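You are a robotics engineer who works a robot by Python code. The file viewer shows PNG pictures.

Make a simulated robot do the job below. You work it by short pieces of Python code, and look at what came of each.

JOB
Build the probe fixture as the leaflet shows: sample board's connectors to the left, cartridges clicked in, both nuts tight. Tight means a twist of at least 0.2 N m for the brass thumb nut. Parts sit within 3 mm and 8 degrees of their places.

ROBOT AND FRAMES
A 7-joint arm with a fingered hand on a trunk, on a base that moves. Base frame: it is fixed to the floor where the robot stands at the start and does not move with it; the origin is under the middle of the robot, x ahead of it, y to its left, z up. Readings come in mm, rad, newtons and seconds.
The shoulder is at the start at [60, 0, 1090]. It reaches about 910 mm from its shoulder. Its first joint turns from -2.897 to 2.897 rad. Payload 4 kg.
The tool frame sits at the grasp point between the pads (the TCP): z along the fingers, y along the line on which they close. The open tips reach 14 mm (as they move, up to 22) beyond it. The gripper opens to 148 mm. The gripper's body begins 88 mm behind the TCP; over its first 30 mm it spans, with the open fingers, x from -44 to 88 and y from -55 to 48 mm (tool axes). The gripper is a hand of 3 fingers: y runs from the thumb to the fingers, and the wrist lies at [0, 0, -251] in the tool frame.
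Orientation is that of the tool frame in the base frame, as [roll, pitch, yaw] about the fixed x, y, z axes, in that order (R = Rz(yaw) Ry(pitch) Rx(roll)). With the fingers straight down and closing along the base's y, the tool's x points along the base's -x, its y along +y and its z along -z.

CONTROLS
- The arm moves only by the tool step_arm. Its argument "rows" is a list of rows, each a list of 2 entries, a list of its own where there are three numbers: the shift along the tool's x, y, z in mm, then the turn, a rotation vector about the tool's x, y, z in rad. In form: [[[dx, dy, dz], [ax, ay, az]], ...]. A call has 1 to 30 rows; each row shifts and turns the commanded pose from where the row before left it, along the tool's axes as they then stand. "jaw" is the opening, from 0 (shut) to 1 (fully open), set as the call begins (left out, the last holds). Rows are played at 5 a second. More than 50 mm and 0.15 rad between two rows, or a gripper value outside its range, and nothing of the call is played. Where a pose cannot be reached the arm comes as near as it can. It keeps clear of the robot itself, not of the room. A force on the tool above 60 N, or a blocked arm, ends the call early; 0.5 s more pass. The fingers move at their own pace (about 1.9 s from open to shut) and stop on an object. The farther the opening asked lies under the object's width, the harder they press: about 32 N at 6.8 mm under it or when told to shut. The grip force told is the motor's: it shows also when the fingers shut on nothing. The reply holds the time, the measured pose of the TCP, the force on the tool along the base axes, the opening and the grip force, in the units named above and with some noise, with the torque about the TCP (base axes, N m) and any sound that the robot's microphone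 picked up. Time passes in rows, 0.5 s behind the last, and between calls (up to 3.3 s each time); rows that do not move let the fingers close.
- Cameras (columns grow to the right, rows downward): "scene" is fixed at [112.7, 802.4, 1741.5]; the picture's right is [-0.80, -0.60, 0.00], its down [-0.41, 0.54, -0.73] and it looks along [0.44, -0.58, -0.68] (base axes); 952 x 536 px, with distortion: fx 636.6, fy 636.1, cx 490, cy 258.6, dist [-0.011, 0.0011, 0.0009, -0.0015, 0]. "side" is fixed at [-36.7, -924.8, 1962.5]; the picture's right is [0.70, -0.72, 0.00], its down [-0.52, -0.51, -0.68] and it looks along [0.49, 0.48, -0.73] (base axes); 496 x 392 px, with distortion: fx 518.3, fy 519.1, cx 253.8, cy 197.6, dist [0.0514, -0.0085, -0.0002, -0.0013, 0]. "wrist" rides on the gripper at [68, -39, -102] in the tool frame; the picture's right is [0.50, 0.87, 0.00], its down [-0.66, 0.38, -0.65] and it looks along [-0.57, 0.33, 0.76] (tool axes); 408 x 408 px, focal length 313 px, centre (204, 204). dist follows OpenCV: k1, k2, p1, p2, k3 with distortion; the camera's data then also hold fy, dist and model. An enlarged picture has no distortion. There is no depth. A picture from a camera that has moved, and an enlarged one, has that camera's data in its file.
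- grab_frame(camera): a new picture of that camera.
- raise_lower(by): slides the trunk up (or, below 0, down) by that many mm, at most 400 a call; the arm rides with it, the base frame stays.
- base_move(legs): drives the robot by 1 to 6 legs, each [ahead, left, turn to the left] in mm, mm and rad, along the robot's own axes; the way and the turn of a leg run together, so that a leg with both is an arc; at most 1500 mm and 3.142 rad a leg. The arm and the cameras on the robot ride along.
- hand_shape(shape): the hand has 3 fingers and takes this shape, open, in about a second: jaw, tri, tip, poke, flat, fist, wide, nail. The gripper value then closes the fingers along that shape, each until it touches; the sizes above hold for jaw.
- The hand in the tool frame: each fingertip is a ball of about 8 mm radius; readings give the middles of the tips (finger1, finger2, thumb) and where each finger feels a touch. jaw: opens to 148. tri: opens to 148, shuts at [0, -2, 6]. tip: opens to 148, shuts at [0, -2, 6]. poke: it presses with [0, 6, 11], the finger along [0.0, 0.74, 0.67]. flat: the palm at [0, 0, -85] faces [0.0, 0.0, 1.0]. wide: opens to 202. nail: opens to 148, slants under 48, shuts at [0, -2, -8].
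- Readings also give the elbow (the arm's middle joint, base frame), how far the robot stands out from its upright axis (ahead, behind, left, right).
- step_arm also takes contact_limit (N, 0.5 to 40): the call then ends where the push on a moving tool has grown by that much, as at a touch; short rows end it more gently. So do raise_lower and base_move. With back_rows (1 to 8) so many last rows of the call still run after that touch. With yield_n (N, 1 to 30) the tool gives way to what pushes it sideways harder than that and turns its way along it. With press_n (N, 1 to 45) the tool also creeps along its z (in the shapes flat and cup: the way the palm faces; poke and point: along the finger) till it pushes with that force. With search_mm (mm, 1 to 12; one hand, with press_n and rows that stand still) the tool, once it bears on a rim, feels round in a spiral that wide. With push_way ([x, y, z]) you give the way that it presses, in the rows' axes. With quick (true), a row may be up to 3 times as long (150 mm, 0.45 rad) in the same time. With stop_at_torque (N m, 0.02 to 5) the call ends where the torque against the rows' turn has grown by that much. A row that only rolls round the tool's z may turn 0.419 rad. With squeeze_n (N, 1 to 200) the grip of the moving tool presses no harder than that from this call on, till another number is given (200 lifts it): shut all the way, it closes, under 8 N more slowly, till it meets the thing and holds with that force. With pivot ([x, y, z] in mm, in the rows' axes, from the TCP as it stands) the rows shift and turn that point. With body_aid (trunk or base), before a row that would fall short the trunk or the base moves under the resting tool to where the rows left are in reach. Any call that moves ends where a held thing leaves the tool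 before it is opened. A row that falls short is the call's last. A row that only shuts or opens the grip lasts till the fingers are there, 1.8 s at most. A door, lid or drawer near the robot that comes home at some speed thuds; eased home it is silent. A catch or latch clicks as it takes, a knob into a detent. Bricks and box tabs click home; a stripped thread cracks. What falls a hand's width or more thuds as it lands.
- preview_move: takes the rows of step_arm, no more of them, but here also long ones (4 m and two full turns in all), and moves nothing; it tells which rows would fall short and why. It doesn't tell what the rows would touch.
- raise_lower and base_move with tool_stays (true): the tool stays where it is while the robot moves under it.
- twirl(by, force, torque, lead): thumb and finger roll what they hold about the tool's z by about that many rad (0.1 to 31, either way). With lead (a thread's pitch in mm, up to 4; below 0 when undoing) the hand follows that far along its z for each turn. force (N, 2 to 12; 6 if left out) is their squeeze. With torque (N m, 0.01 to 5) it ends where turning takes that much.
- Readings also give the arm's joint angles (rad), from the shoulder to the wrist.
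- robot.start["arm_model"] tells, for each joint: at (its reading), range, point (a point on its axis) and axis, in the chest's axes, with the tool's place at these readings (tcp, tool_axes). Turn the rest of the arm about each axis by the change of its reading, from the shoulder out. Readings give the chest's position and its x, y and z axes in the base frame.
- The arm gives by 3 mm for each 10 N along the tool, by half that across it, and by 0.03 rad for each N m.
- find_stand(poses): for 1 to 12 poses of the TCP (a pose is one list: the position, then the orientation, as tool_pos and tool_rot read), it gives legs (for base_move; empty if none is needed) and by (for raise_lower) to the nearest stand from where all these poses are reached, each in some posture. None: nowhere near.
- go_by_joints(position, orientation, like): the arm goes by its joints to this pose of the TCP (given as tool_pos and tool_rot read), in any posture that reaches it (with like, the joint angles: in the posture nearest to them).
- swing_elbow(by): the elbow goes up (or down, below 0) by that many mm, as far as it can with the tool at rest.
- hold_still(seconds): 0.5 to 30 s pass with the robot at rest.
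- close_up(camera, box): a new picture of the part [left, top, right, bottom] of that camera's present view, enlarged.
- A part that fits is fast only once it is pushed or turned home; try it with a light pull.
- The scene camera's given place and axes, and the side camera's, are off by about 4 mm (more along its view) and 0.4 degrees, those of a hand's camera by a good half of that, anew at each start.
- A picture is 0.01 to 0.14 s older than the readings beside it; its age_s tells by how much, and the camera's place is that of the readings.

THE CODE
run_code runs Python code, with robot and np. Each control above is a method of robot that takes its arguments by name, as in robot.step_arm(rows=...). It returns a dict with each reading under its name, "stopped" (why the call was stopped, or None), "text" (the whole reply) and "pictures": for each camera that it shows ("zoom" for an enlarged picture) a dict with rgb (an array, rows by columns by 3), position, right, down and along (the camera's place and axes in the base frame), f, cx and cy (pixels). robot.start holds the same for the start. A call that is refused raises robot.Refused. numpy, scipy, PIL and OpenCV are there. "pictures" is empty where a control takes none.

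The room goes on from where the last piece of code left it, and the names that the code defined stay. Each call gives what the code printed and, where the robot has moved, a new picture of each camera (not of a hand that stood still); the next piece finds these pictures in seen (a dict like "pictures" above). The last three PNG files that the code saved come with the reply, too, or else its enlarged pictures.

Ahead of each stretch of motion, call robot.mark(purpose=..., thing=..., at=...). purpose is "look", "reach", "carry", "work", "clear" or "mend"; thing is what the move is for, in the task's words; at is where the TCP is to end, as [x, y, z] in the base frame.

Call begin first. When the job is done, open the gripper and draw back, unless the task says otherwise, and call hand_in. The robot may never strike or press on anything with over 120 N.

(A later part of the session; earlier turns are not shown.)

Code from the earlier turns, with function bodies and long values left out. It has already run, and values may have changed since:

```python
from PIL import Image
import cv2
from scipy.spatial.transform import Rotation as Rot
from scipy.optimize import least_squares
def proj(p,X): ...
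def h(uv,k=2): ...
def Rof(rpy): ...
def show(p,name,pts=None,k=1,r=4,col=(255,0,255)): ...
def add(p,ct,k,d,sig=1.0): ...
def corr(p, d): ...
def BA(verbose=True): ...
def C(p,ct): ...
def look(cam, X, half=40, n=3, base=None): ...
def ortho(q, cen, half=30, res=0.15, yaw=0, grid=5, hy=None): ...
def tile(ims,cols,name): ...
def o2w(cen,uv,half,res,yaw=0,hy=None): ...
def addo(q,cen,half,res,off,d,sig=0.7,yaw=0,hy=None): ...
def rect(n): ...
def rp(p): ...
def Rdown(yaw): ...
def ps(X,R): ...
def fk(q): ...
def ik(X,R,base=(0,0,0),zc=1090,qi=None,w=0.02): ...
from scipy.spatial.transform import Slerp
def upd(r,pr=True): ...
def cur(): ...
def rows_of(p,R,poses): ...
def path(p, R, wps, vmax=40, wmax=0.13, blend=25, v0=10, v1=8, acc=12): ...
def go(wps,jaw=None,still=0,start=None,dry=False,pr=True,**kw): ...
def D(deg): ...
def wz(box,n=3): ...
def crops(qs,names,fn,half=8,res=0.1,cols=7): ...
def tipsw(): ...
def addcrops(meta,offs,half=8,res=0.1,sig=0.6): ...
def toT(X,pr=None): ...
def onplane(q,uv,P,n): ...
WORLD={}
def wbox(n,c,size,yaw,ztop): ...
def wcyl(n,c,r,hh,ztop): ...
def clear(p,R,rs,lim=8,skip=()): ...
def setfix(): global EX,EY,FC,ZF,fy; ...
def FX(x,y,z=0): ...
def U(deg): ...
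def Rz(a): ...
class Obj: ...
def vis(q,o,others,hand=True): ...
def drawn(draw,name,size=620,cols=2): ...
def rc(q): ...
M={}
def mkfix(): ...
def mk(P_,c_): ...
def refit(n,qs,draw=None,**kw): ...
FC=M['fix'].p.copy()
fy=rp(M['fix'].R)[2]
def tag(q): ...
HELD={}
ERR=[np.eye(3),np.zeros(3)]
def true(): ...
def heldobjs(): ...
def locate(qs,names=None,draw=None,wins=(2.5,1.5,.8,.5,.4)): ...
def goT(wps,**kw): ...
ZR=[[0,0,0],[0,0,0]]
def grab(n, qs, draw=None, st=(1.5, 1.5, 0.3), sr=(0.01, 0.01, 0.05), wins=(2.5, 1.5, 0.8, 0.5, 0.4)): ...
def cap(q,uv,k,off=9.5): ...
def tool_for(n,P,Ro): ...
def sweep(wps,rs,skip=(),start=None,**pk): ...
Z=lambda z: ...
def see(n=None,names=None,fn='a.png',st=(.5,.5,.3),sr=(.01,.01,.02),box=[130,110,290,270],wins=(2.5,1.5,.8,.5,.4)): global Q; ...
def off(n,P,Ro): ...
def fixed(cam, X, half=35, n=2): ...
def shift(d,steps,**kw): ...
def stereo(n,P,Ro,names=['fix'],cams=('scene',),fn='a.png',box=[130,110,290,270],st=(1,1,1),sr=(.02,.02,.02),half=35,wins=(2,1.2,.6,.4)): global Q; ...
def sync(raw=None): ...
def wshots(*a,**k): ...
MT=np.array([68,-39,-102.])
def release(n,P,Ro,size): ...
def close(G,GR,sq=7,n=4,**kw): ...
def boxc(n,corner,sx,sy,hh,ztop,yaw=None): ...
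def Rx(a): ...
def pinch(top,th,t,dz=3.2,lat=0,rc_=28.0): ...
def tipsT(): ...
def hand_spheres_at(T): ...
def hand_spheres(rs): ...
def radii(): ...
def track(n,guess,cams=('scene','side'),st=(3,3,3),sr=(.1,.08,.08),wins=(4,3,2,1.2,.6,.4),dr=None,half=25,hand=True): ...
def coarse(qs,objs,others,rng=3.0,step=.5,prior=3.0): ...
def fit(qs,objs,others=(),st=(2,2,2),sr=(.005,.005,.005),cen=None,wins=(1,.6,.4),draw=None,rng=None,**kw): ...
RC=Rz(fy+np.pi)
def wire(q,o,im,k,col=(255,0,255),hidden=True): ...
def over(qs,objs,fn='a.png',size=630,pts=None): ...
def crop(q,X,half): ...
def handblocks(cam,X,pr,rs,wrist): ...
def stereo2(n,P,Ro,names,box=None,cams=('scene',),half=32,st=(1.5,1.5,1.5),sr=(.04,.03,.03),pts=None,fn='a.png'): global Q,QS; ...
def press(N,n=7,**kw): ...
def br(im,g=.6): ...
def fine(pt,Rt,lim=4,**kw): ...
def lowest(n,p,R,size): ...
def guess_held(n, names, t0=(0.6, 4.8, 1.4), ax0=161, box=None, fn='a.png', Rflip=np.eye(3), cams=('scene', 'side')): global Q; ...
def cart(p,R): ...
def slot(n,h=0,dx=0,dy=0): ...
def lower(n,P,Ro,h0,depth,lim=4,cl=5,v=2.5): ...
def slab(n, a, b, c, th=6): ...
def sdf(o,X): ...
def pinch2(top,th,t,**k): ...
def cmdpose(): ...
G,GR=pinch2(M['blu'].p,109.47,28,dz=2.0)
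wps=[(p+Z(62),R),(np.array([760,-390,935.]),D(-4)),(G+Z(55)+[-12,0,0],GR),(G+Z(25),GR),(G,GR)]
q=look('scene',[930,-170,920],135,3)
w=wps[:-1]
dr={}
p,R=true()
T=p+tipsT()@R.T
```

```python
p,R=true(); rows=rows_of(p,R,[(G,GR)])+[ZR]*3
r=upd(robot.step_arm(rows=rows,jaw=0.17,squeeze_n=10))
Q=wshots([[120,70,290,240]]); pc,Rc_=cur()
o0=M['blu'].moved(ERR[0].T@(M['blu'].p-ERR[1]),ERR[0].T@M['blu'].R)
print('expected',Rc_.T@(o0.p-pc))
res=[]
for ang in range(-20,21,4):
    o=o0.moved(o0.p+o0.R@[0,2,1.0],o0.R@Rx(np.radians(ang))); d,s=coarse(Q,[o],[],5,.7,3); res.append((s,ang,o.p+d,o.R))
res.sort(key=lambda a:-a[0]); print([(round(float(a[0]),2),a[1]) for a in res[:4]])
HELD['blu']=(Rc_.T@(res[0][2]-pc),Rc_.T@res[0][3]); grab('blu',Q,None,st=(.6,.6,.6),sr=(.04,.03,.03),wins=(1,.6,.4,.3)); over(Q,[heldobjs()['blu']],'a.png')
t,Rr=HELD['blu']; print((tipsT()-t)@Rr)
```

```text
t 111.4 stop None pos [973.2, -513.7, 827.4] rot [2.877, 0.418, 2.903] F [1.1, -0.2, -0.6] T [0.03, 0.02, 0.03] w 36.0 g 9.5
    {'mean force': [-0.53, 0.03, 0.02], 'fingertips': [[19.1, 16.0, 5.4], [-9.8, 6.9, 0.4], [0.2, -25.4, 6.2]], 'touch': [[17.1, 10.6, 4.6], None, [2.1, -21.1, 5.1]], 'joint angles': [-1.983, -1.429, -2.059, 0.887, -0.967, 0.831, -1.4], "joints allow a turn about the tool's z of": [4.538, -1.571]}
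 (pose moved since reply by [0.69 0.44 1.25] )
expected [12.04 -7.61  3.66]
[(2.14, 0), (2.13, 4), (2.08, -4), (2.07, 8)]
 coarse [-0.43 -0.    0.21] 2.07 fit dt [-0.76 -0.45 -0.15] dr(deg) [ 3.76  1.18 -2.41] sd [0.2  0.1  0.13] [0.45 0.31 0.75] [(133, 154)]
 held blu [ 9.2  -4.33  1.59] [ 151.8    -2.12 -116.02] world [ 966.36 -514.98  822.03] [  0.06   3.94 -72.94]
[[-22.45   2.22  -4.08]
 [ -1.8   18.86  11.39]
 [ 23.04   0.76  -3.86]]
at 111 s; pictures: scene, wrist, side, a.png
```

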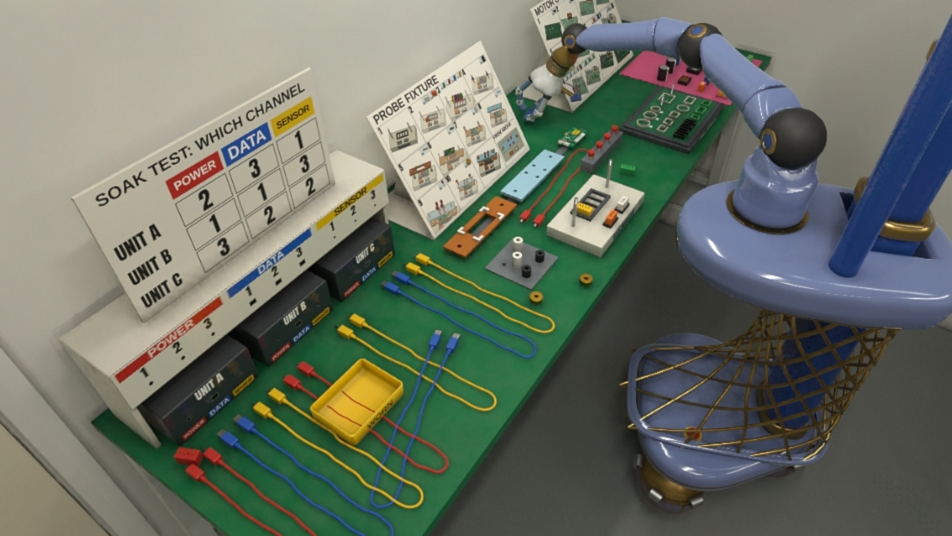

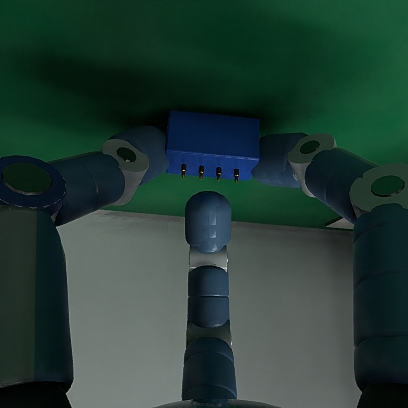

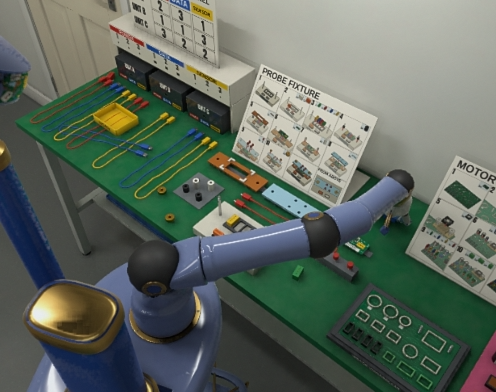

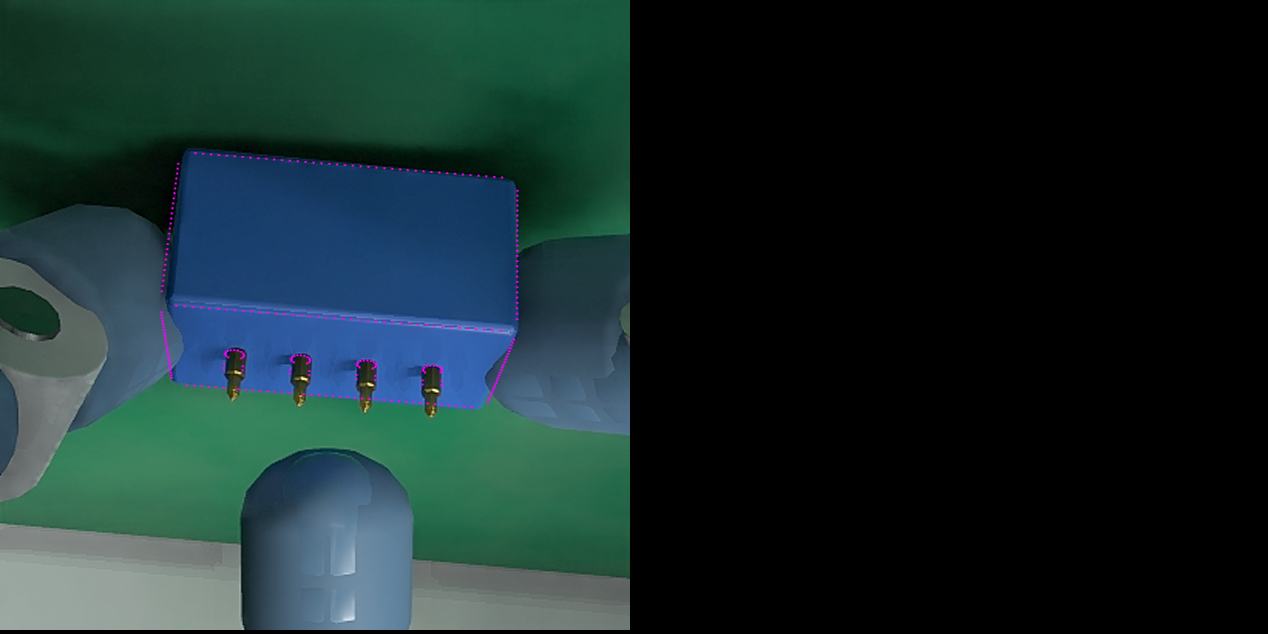

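```python
del WORLD['blu']
for k in range(3): grab('blu',Q,None,st=(.6,.6,.6),sr=(.06,.06,.06),wins=(1,.6,.4,.3))
over(Q,[heldobjs()['blu']],'a.png')
t,Rr=HELD['blu']; print((tipsT()-t)@Rr)
for h in (3,5,12):
    pt,Rt=tool_for('blu',slot('blu',h),RC); print(h,pt,np.degrees(rp(Rt)),clear(pt,Rt,tipsT(),12), clear(pt,Rt,[33,33,33],12))
p,R=true(); pt,Rt=tool_for('blu',slot('blu',30),RC)
wps=[(p+Z(60)+[-10,0,0],R),(np.array([760,-380,935.]),Slerp([0,1],Rot.from_matrix([R,Rt]))(.6).as_matrix()),(pt+Z(50),Rt),(pt,Rt)]
print(pt,sweep(wps,tipsT())); goT(wps,dry=True)
```

```text
coarse [ 0.21  0.21 -0.  ] 3.53 fit dt [-0.34 -0.19 -0.03] dr(deg) [-1.31 -1.14 -4.85] sd [0.21 0.08 0.13] [0.43 0.26 0.72] [(146, 156)]
 held blu [ 9.33 -4.33  1.57] [ 152.82    1.51 -112.52] world [ 966.23 -514.96  822.  ] [  0.83   2.38 -77.75]
 coarse [-0.   -0.21  0.21] 3.44 fit dt [-0.37  0.09  0.01] dr(deg) [-0.48 -0.01 -0.69] sd [0.21 0.08 0.13] [0.41 0.24 0.67] [(148, 159)]
 held blu [ 9.55 -4.44  1.18] [ 152.77    2.25 -112.13] world [ 965.86 -515.09  822.22] [  0.75   1.92 -78.44]
 coarse [ 0.43 -0.   -0.  ] 3.55 fit dt [-0.34  0.03 -0.05] dr(deg) [0.13 0.02 0.16] sd [0.2  0.08 0.13] [0.4  0.25 0.66] [(147, 157)]
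 held blu [ 9.49 -4.42  1.28] [ 152.77    2.06 -112.21] world [ 965.95 -515.06  822.17] [  0.75   2.04 -78.28]
[[-22.67   0.47  -3.48]
 [ -3.15  19.23  11.01]
 [ 22.75   3.23  -4.8 ]]
3 [ 617.12 -245.27  857.02] [167.16  24.3   69.1 ] {'base': (9.3, 'th'), 'frame': (3.3, 'th'), 'yel': (3.9, 'f1')} {'base': (6.5, 'f1'), 'frame': (0.5, 'f1'), 'prog': (12.0, 'th'), 'yel': (2.9, 'f1')}
5 [ 617.12 -245.27  859.02] [167.16  24.3   69.1 ] {'base': (11.3, 'th'), 'frame': (5.3, 'th'), 'yel': (4.6, 'f1')} {'base': (8.5, 'f1'), 'frame': (2.5, 'f1'), 'yel': (2.9, 'f1')}
12 [ 617.12 -245.27  866.02] [167.16  24.3   69.1 ] {'yel': (8.4, 'f1')} {'frame': (9.5, 'f1'), 'yel': (3.9, 'f1')}
[ 617.12 -245.27  884.02] {}
19 every row is in reach
fingertips at the last pose, as now bent (base frame): [[639.0, -235.0, 877.0], [620.0, -255.0, 892.0], [593.0, -241.0, 876.0]]
at 111 s; pictures: scene, wrist, side, a.png
```

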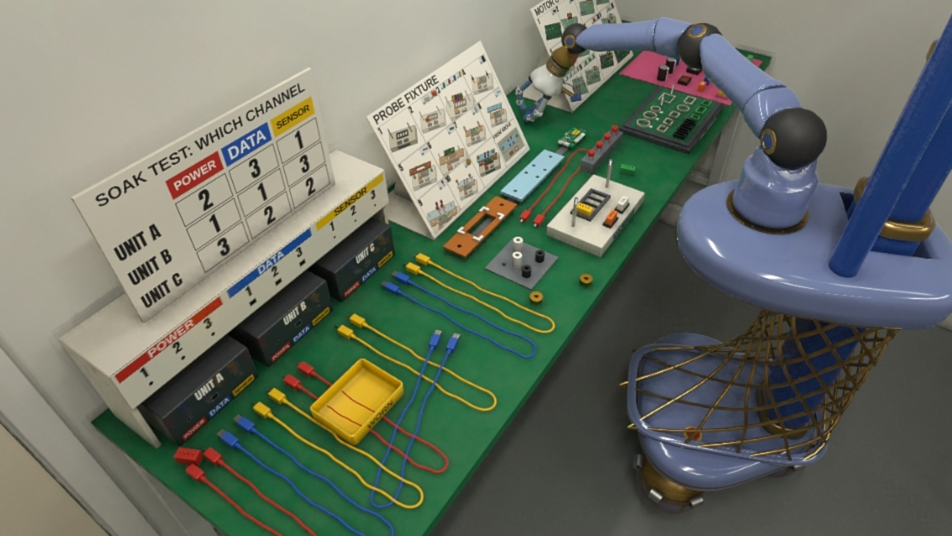

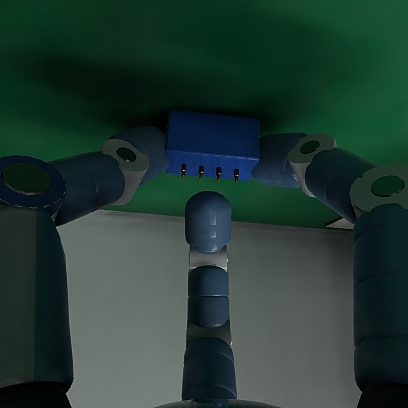

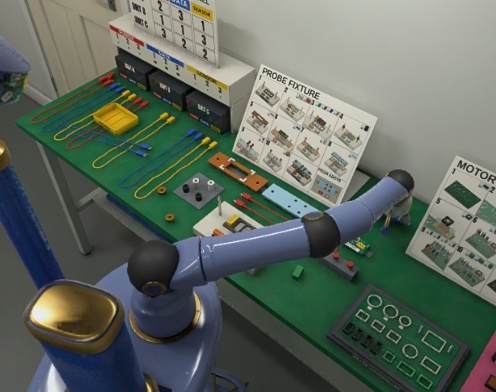

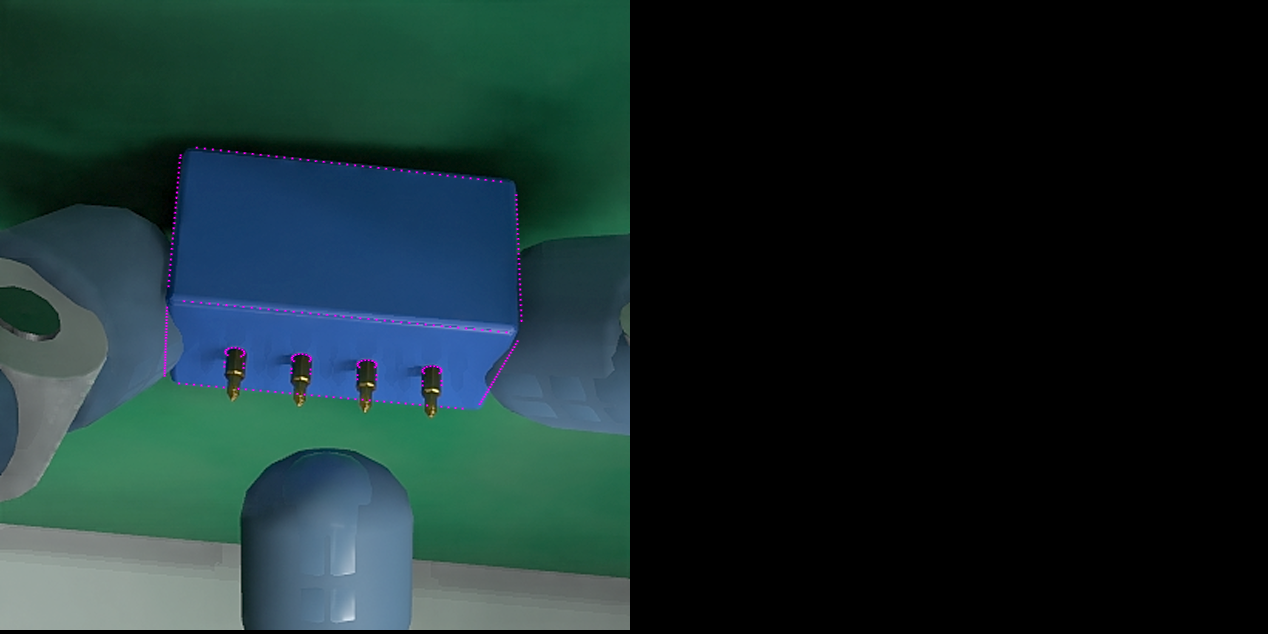

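```python
def pnp(q,Xo,uv,o,w=None):
    Xo=np.array(Xo,float); uv=np.array(uv,float)
    def f(v): return np.r_[(proj(q,o.p+v[:3]+Xo@(Rot.from_rotvec(v[3:]).as_matrix()@o.R).T)-uv).ravel(),v[:3]*.05]
    s=least_squares(f,np.zeros(6)); print(' pnp res',np.round(s.fun[:-3].reshape(-1,2),1).tolist()); return o.moved(o.p+s.x[:3],Rot.from_rotvec(s.x[3:]).as_matrix()@o.R)
k=Q[0]['rgb'].shape[0]/630; e=.35
Xo=[[18-e,-9+e,-18.9+e],[-18+e,-9+e,-18.9+e],[18-e,-9+e,-e],[-18+e,-9+e,-e],[18-e,9-e,-e],[10.5,0,5.5],[3.5,0,5.5],[-3.5,0,5.5],[-10.5,0,5.5]]
uv=np.array([(187,149),(517,183),(171,298),(516,331),(173,382),(233,401),(300,406),(365,412),(431,417)])*k
o=pnp(Q[0],Xo,uv,heldobjs()['blu']); pc,Rc_=cur(); print(Rc_.T@(o.p-pc),np.degrees(rp(Rc_.T@o.R)))
HELD['blu']=(Rc_.T@(o.p-pc),Rc_.T@o.R)
qs=crop(fixed('scene',ERR[0]@o.p+ERR[1]-Z(8),25,3),o.p-Z(8),32); over([Q[0],qs],[o],'a.png')
```

```text
pnp res [[-0.6, 1.3], [-0.2, 1.2], [-1.9, 1.1], [1.6, 1.3], [-0.3, -0.6], [0.1, -1.8], [-0.1, -1.1], [0.7, -1.1], [0.6, -0.5]]
[ 8.76 -3.82  2.74] [ 152.85   -0.51 -113.92]
at 111 s; pictures: a.png
```

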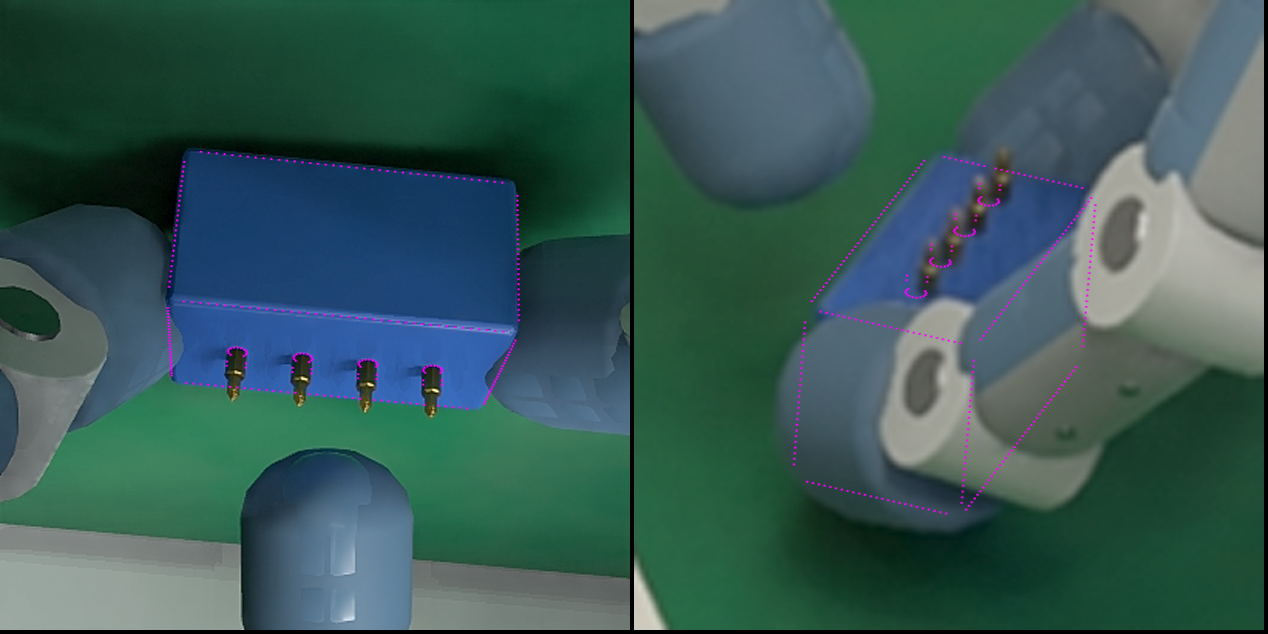

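```python
HELD['blu']=(np.array([9.3,-4.25,1.7]),HELD['blu'][1])
p,R=true(); pt,Rt=tool_for('blu',slot('blu',14,0,-.5),RC)
wps=[(p+Z(60)+[-10,0,0],R),(np.array([760,-380,935.]),Slerp([0,1],Rot.from_matrix([R,Rt]))(.6).as_matrix()),(pt+Z(62),Rt),(pt,Rt)]
print(pt,sweep(wps,tipsT()))
robot.mark(purpose='carry',thing='blue pin block',at=[float(v) for v in tool_for('blu',slot('blu',2),RC)[0]])
r=goT(wps,v0=8,v1=3,acc=8,still=1)
BOX2=[120,70,290,240]
stereo2('blu',slot('blu'),RC,['fix','yel','prog','cal'],box=BOX2,sr=(.02,.02,.02))
```

```text
[ 616.8  -245.4   868.26] {'yel': (10.3, 'f1')}
t 116.3 stop None pos [616.1, -245.9, 870.3] rot [2.948, 0.439, 1.17] F [0.2, -1.0, 0.6] T [-0.01, -0.01, 0.01] w 35.6 g 10.4
    {'fingertips': [[24.0, 13.2, 5.7], [-9.8, 6.9, 0.4], [0.2, -25.4, 6.2]], 'touch': [[21.4, 8.7, 6.1], None, [2.6, -21.8, 5.1]], 'joint angles': [-2.478, -0.869, -2.138, 2.051, -1.122, 1.318, 1.812], "joints allow a turn about the tool's z of": [1.396, -4.887]}
 (pose moved since reply by [-0.54 -0.2  -0.33] )
 coarse [-0.   -1.07 -0.54] 3.29 fit dt [-0.06 -0.12 -0.32] dr(deg) [ 0.2   0.12 -0.01] sd [0.03 0.07 0.07] [0.03 0.04 0.03] [(229, 284), (98, 103), (108, 109)]
 true [ 615.61 -244.91  870.82] tilt(deg) [  0.89 -27.52] yaw -108.18
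 coarse [-0.54  0.54 -2.14] 1.98 fit dt [ 0.12 -0.26 -0.32] dr(deg) [1.2  4.49 3.49] sd [0.05 0.19 0.12] [0.31 0.39 0.6 ] [(90, 93), (133, 149)]
 held blu [10.43 -5.15  3.75] [ 151.35    1.74 -119.09] world [ 614.55 -236.38  862.12] [  -1.21   -4.61 -172.97]
 part minus target (fixture axes) [-1.56  0.33 14.04] rot [1.07 4.64 3.39]
at 116 s; pictures: scene, wrist, side, a.png
```

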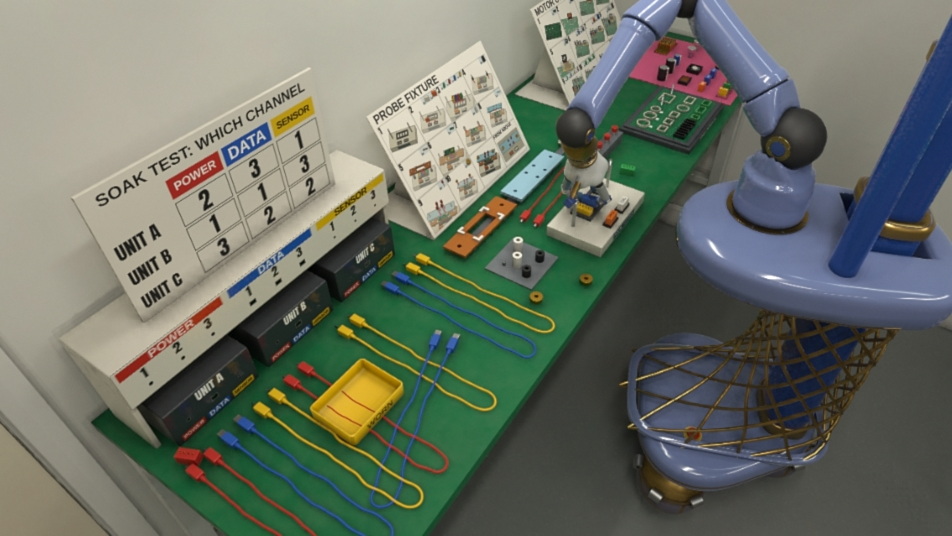

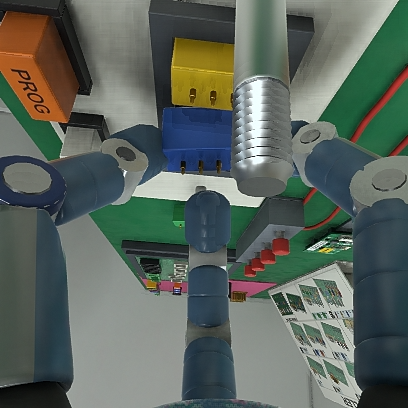

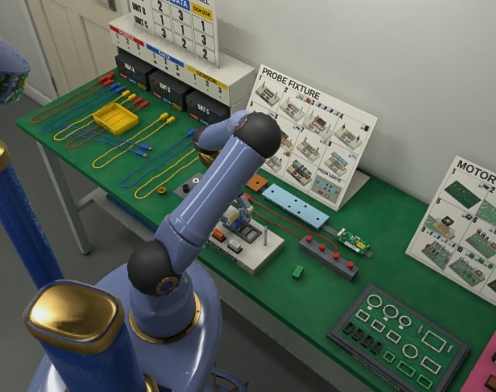

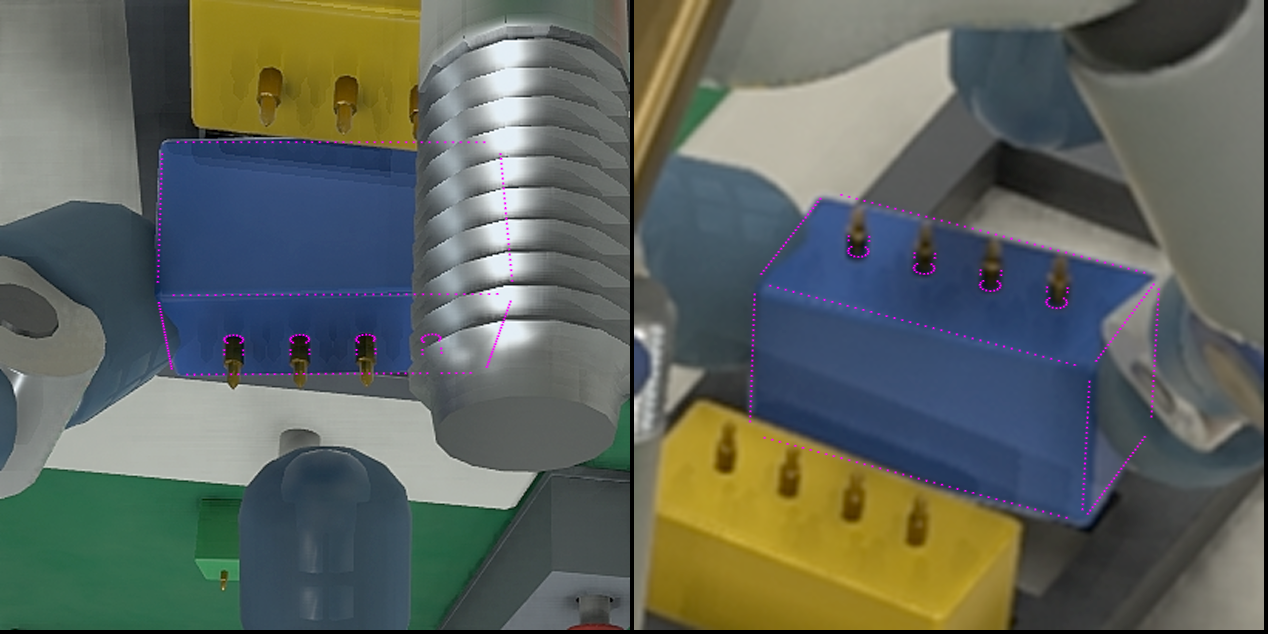

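```python
for k in range(2): grab('blu',QS,None,st=(1,1,1),sr=(.04,.04,.04),wins=(.6,.4,.3))
off('blu',slot('blu'),RC); over(QS,[heldobjs()['blu']],'a.png')
t,Rr=HELD['blu']; print((tipsT()-t)@Rr)
p,R=true(); print('cam',(p+R@MT-FC)@Rz(fy),clear(p,R,tipsT(),40))
for h in (2,5,9):
    pt,Rt=tool_for('blu',slot('blu',h),RC); print(h,pt,np.degrees(rp(Rt)),(pt+Rt@MT-FC)@Rz(fy),clear(pt,Rt,tipsT(),25), clear(pt,Rt,[33,33,33],12))
s=hand_spheres(tipsT()); print(s[s[:,4]==4])
```

```text
coarse [0. 0. 0.] 2.83 fit dt [-0.05  0.11  0.01] dr(deg) [0.22 0.6  0.43] sd [0.05 0.18 0.12] [0.31 0.47 0.72] [(93, 94), (132, 144)]
 held blu [10.5  -5.23  3.69] [ 151.07    2.04 -119.75] world [ 614.49 -236.27  862.14] [  -1.51   -5.18 -172.52]
 coarse [0. 0. 0.] 2.93 fit dt [-0.01 -0.02 -0.02] dr(deg) [-0.03  0.14 -0.12] sd [0.05 0.19 0.12] [0.31 0.5  0.76] [(94, 95), (130, 143)]
 held blu [10.49 -5.24  3.71] [ 151.07    2.22 -119.7 ] world [ 614.48 -236.29  862.12] [  -1.5    -5.32 -172.65]
 part minus target (fixture axes) [-1.61  0.42 14.03] rot [1.32 5.37 3.69]
[[-22.77  -1.74  -2.22]
 [ -0.36  19.08  14.35]
 [ 22.5    0.71  -3.45]]
cam [ -7.77 119.58  96.13] {'base': (20.8, 'f1'), 'frame': (14.8, 'f1'), 'sock1': (30.8, 'th'), 'sock2': (35.8, 'th'), 'postL': (26.9, 'palm'), 'prog': (24.7, 'th'), 'cal': (33.5, 'th'), 'yel': (6.2, 'f1')}
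2 [ 615.86 -245.11  858.97] [162.9   23.79  60.83] [ -4.93 120.94  81.07] {'base': (9.6, 'th'), 'frame': (3.6, 'th'), 'sock1': (23.9, 'th'), 'postL': (13.3, 'palm'), 'prog': (15.8, 'th'), 'yel': (3.4, 'f1')} {'base': (8.3, 'th'), 'frame': (2.8, 'th'), 'yel': (5.8, 'f1')}
5 [ 615.86 -245.11  861.97] [162.9   23.79  60.83] [ -4.93 120.94  84.07] {'base': (12.6, 'th'), 'frame': (6.6, 'th'), 'postL': (16.2, 'palm'), 'prog': (17.9, 'th'), 'yel': (4.5, 'f1')} {'base': (11.3, 'th'), 'frame': (5.7, 'th'), 'yel': (6.1, 'f1')}
9 [ 615.86 -245.11  865.97] [162.9   23.79  60.83] [ -4.93 120.94  88.07] {'base': (16.6, 'th'), 'frame': (10.6, 'th'), 'postL': (20.1, 'palm'), 'prog': (20.7, 'th'), 'yel': (6.5, 'f1')} {'frame': (9.6, 'th'), 'yel': (7.3, 'f1')}
[[  74.   -42.5 -110.    17.     4. ]
 [  52.   -30.  -112.     8.     4. ]]
at 116 s; pictures: a.png
```

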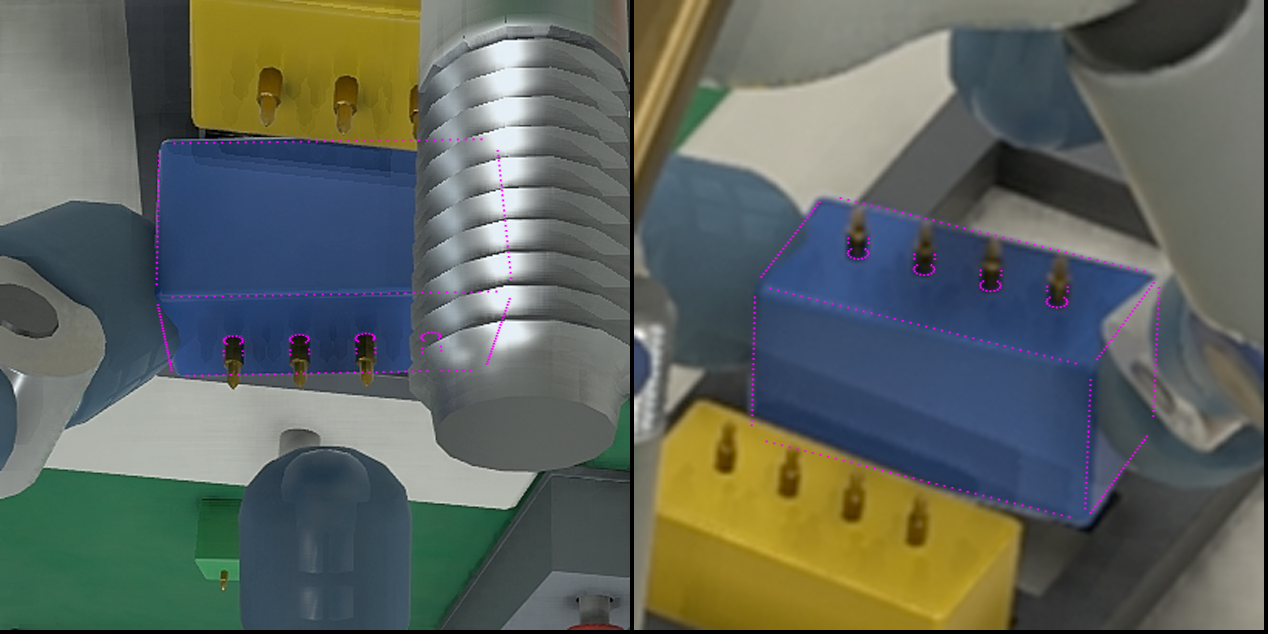

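```python
HELD['blu']=(np.array([10.46,-5.2,3.73]),Rof(np.radians([151.25,1.8,-119.2])))
pt,Rt=tool_for('blu',slot('blu',8.5),RC)
r=goT([(pt,Rt)],vmax=8,v0=6,v1=3,acc=3,still=1,contact_limit=6)
stereo2('blu',slot('blu'),RC,['fix','yel','prog','cal'],box=BOX2,sr=(.015,.015,.015))
```

```text
t 117.4 stop None pos [617.5, -246.2, 865.7] rot [2.858, 0.42, 1.075] F [-0.2, -0.3, -0.1] T [-0.03, 0.0, 0.0] w 35.6 g 10.1
    {'fingertips': [[24.0, 13.2, 5.7], [-9.8, 6.9, 0.4], [0.2, -25.4, 6.2]], 'touch': [[20.7, 9.0, 5.9], None, [2.7, -22.7, 6.1]], 'joint angles': [-2.477, -0.908, -2.11, 2.077, -1.204, 1.353, 1.972], "joints allow a turn about the tool's z of": [1.222, -5.061]}
 (pose moved since reply by [-2.13  0.42  0.35] )
 coarse [-1.61 -0.54  1.07] 2.93 fit dt [-0.02  0.27  0.19] dr(deg) [ 0.03 -0.3  -0.07] sd [0.04 0.05 0.04] [0.03 0.04 0.04] [(244, 286), (58, 62), (16, 16), (121, 127)]
 true [ 616.99 -245.52  864.78] tilt(deg) [  3.38 -28.51] yaw -111.57
 coarse [-0. -0. -0.] 2.77 fit dt [ 0.09 -0.12 -0.08] dr(deg) [-0.77  0.52  0.79] sd [0.05 0.19 0.14] [0.36 0.44 0.58] [(47, 47), (131, 139)]
 held blu [10.44 -5.1   3.87] [ 151.95    1.93 -120.16] world [ 617.15 -237.17  855.84] [   0.69   -0.86 -175.4 ]
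 part minus target (fixture axes) [ 0.99 -0.62  7.75] rot [-0.7   0.85  1.02]
at 117 s; pictures: scene, wrist, side, a.png
```

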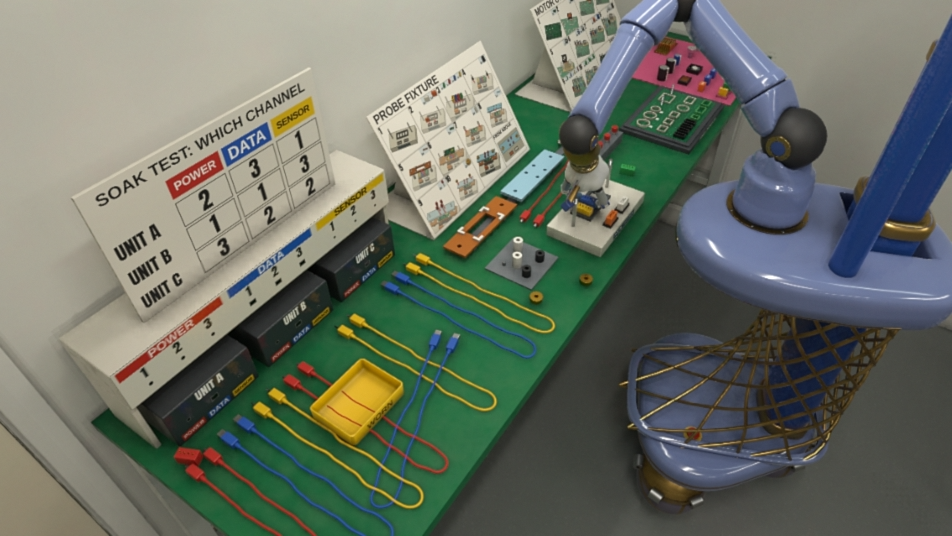

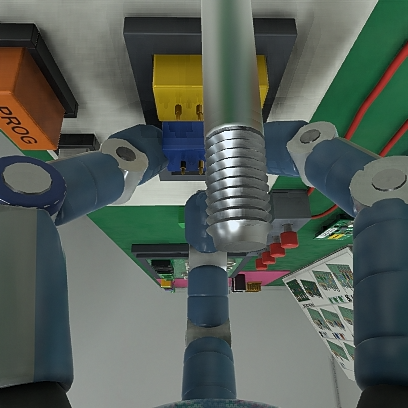

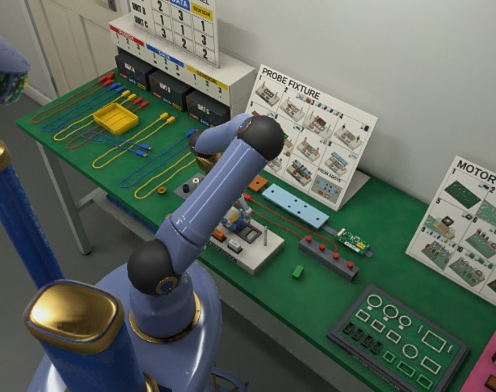

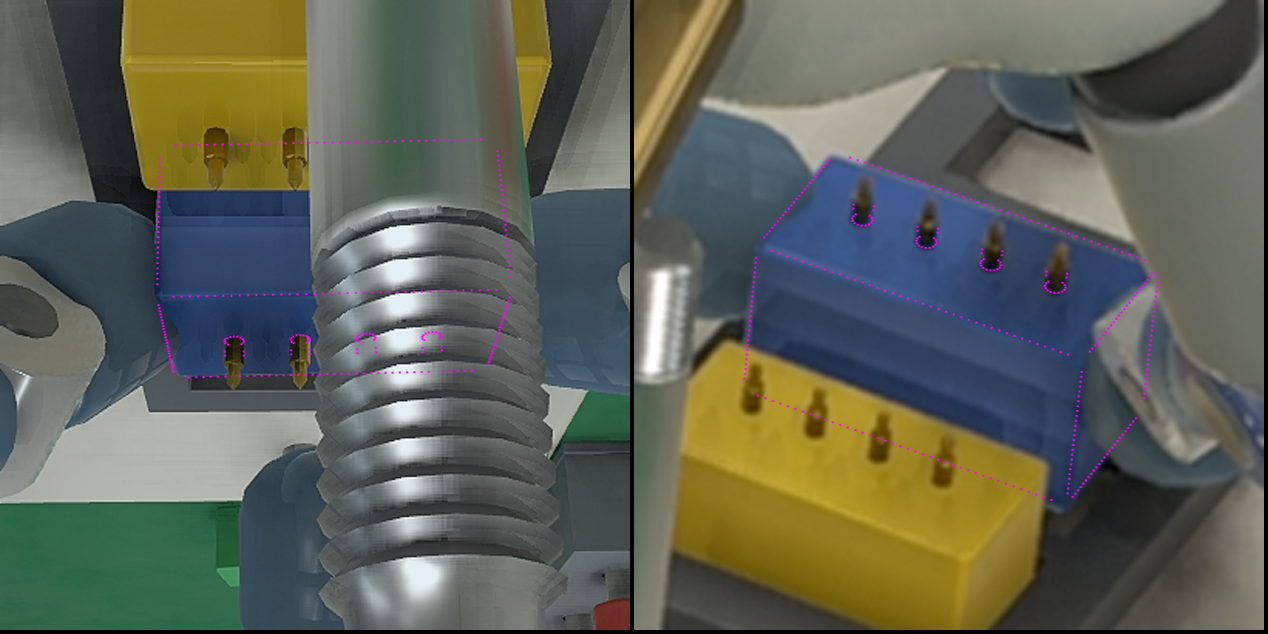

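```python
HELD['blu']=(HELD['blu'][0],Rof(np.radians([151.7,1.8,-119.7])))
r=lower('blu',slot('blu'),RC,7.5,6.0,cl=4)
stereo2('blu',slot('blu'),RC,['fix','yel','prog','cal'],box=BOX2,sr=(.015,.015,.015))
```

```text
t 118.9 stop stopped in row 4: the force on the tool changed by as much as was asked; the commanded pose now lies on the row's line, as far along as the tool got pos [615.9, -246.2, 858.6] rot [2.851, 0.405, 1.056] F [0.0, -0.9, 1.7] T [0.05, 0.03, -0.03] w 35.6 g 10.0
    {'fingertips': [[24.0, 13.2, 5.7], [-9.8, 6.9, 0.4], [0.2, -25.4, 6.2]], 'touch': [[21.4, 9.1, 6.0], None, [2.7, -23.5, 7.1]], 'joint angles': [-2.478, -0.916, -2.119, 2.084, -1.218, 1.337, 2.004], "joints allow a turn about the tool's z of": [1.047, -5.061], 'stopped in row 4': "the force on the tool changed by as much as was asked; the commanded pose now lies on the row's line, as far along as the tool got"}
 (pose moved since reply by [-1.17  0.42  0.77] )
 coarse [-0.54 -1.07 -0.  ] 3.01 fit dt [-0.36  0.52  0.53] dr(deg) [-0.06 -0.21 -0.09] sd [0.03 0.05 0.04] [0.03 0.04 0.03] [(229, 261), (64, 72), (16, 16), (161, 166)]
 true [ 615.62 -245.22  858.84] tilt(deg) [  3.5  -28.06] yaw -112.69
 coarse [-0.    0.54  0.54] 3.1 fit dt [ 0.14 -0.8  -0.56] dr(deg) [-0.35 -0.21  0.62] sd [0.06 0.2  0.14] [0.35 0.48 0.58] [(47, 48), (124, 126)]
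 held blu [10.3  -4.88  4.02] [ 152.05    1.33 -120.16] world [ 616.16 -237.06  849.94] [   0.31    0.33 -176.05]
 part minus target (fixture axes) [ 0.01 -0.45  1.86] rot [-0.31 -0.34  0.37]
at 119 s; pictures: scene, wrist, side, a.png
```

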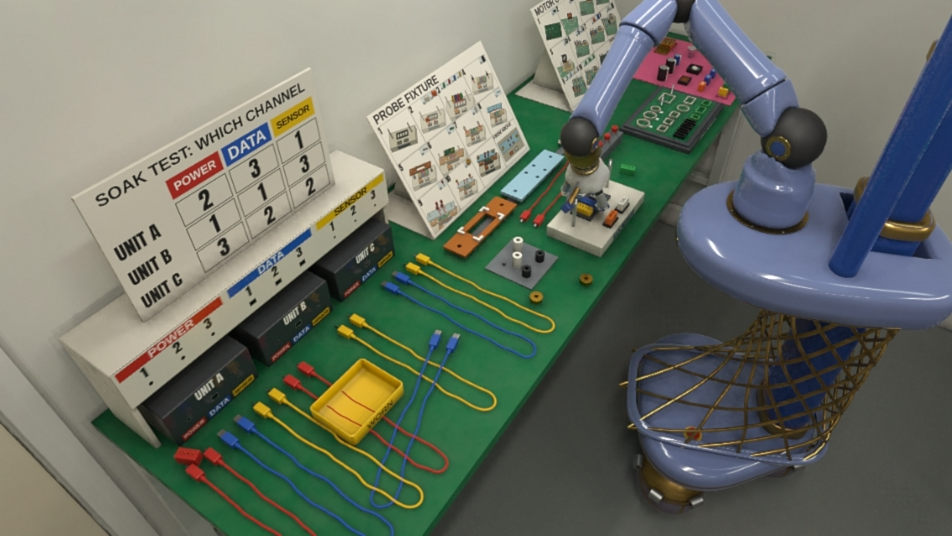

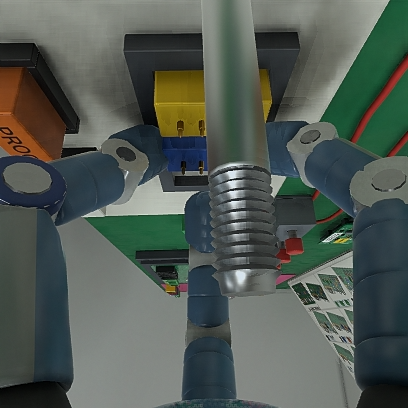

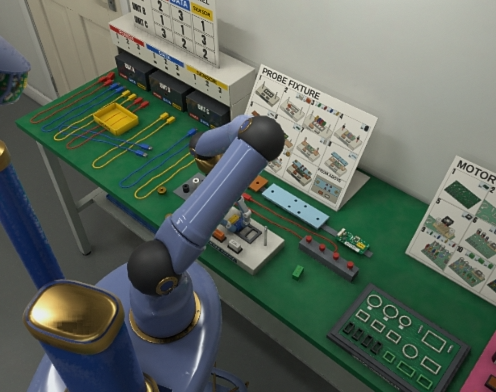

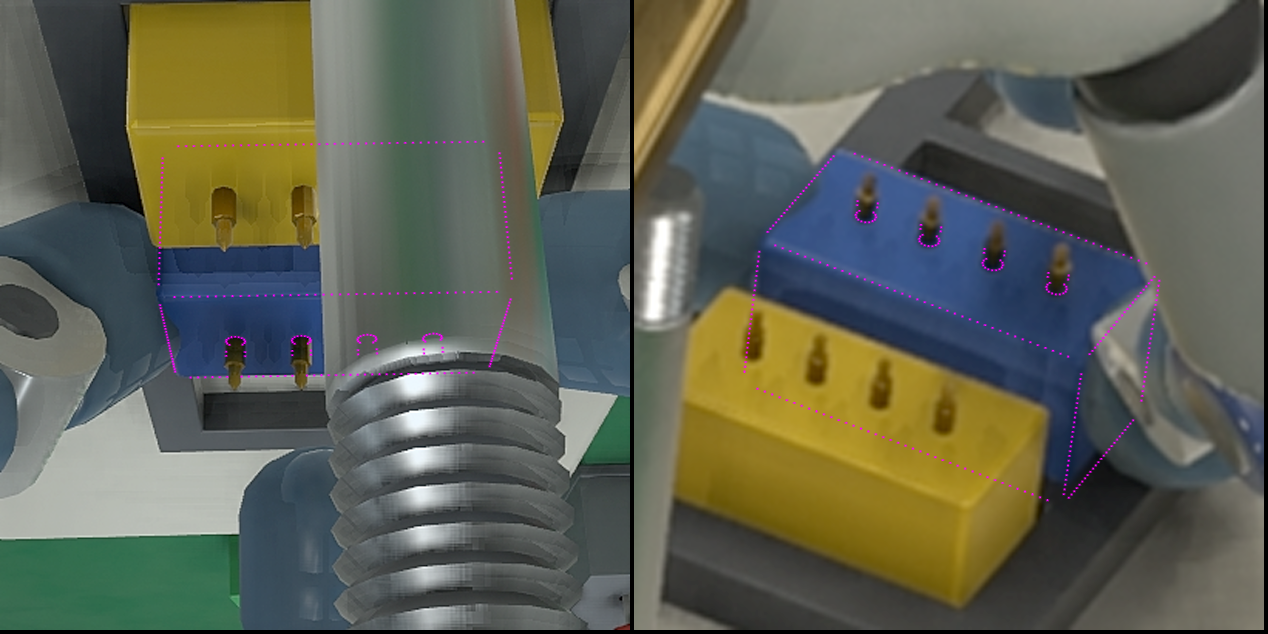

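```python
q=wz([180,130,330,310],3); TQ=dict(q); TQ['position']=ERR[0]@q['position']+ERR[1]
for k in('right','down','along'): TQ[k]=ERR[0]@q[k]
im=np.asarray(q['rgb']).astype('uint8').copy(); im=cv2.resize(im,None,fx=1.6,fy=1.6,interpolation=cv2.INTER_CUBIC)
v=(TQ['position']-FX(0,85,70)); v[2]=0; v/=np.linalg.norm(v); sdir=np.cross(v,[0,0,1])
for h in np.arange(60,80,1):
    for s in(-1,1):
        u=proj(TQ,FX(0,85,h)+s*4.3*sdir)[0]*1.6; cv2.circle(im,(int(u[0]),int(u[1])),2,(255,0,255),-1)
        if s==1: cv2.putText(im,str(h),(int(u[0])-30,int(u[1])),0,.45,(255,0,0),1)
Image.fromarray(im).save('a.png')
for tl in (20,24,28):
  for th in (28.8,208.8):
    for kk in (0,1,2):
        g,gr=pinch(M['red'].p,th,tl,dz=2.5,lat=0); gr=gr@Rz(kk*2*np.pi/3)
        print(tl,th,kk,clear(g,gr,[33,33,33],10,skip=('red',)))
b=robot.grab_frame(camera='side')['pictures']['side']
show(b,'b.png',pts=[[x,y,0] for x in(-150,0,150,300) for y in (300,450,600,750,900)],k=2)
```

```text
20 28.8 0 {'table': (6.7, 'f1'), 'unitA': (3.0, 'th'), 'plugA': (5.6, 'f1'), 'plugB': (-1.8, 'f1'), 'tipB': (8.2, 'f1')}
20 28.8 1 {'table': (6.7, 'f1'), 'unitA': (2.7, 'f2'), 'plugA': (5.9, 'th'), 'plugB': (-1.6, 'th'), 'tipB': (8.4, 'th')}
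20 28.8 2 {'table': (6.7, 'f2'), 'unitA': (2.7, 'f1'), 'rack': (-14.9, 'cam'), 'plugA': (5.6, 'f2'), 'plugB': (-1.8, 'f2'), 'tipB': (8.2, 'f2')}
20 208.8 0 {'table': (6.7, 'f1'), 'unitA': (-14.4, 'f1'), 'rackleg': (7.5, 'f1'), 'rack': (-10.5, 'palm'), 'plugB': (-4.6, 'f2'), 'tipB': (4.6, 'f2')}
20 208.8 1 {'table': (6.7, 'f1'), 'unitA': (-14.2, 'th'), 'rackleg': (6.9, 'th'), 'rack': (-10.5, 'palm'), 'plugB': (-4.6, 'f1'), 'tipB': (4.6, 'f1')}
20 208.8 2 {'table': (6.7, 'f2'), 'unitA': (-14.4, 'f2'), 'rackleg': (7.5, 'f2'), 'rack': (-10.5, 'palm'), 'plugB': (-4.4, 'th'), 'tipB': (4.6, 'th')}
24 28.8 0 {'table': (6.6, 'f1'), 'unitA': (5.2, 'th'), 'plugA': (5.2, 'f1'), 'plugB': (-1.9, 'f1'), 'tipB': (8.1, 'f1')}
24 28.8 1 {'table': (6.6, 'f1'), 'unitA': (3.7, 'f2'), 'plugA': (5.6, 'th'), 'plugB': (-1.8, 'th'), 'tipB': (8.3, 'th')}
24 28.8 2 {'table': (6.6, 'f2'), 'unitA': (3.7, 'f1'), 'rack': (-6.8, 'cam'), 'plugA': (5.2, 'f2'), 'plugB': (-1.9, 'f2'), 'tipB': (8.1, 'f2')}
24 208.8 0 {'table': (6.6, 'f1'), 'unitA': (-17.2, 'f1'), 'rackleg': (8.5, 'f1'), 'rack': (-17.5, 'palm'), 'plugB': (-4.7, 'f2'), 'tipB': (4.5, 'f2')}
24 208.8 1 {'table': (6.6, 'f1'), 'unitA': (-17.5, 'th'), 'rackleg': (8.5, 'th'), 'rack': (-17.5, 'palm'), 'plugB': (-4.7, 'f1'), 'tipB': (4.5, 'f1')}
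24 208.8 2 {'table': (6.6, 'f2'), 'unitA': (-17.2, 'f2'), 'rackleg': (8.5, 'f2'), 'rack': (-17.5, 'palm'), 'plugB': (-4.5, 'th'), 'tipB': (4.6, 'th')}
28 28.8 0 {'table': (6.4, 'f1'), 'unitA': (7.2, 'th'), 'plugA': (4.7, 'f1'), 'plugB': (-2.1, 'f1'), 'tipB': (8.0, 'f1')}
28 28.8 1 {'table': (6.4, 'f1'), 'unitA': (4.9, 'f2'), 'plugA': (5.3, 'th'), 'plugB': (-1.9, 'th'), 'tipB': (8.1, 'th')}
28 28.8 2 {'table': (6.4, 'f2'), 'unitA': (4.9, 'f1'), 'rack': (1.3, 'cam'), 'plugA': (4.7, 'f2'), 'plugB': (-2.1, 'f2'), 'tipB': (8.0, 'f2')}
28 208.8 0 {'table': (6.4, 'f1'), 'unitA': (-20.5, 'f1'), 'rackleg': (9.3, 'f1'), 'rack': (-24.2, 'palm'), 'plugB': (-4.8, 'f2'), 'tipB': (4.5, 'f2')}
28 208.8 1 {'table': (6.4, 'f1'), 'unitA': (-20.8, 'th'), 'rackleg': (9.7, 'th'), 'rack': (-24.2, 'palm'), 'plugB': (-4.8, 'f1'), 'tipB': (4.5, 'f1')}
28 208.8 2 {'table': (6.4, 'f2'), 'unitA': (-20.5, 'f2'), 'rackleg': (9.3, 'f2'), 'rack': (-24.2, 'palm'), 'plugB': (-4.7, 'th'), 'tipB': (4.5, 'th')}
at 119 s; pictures: a.png, b.png
```

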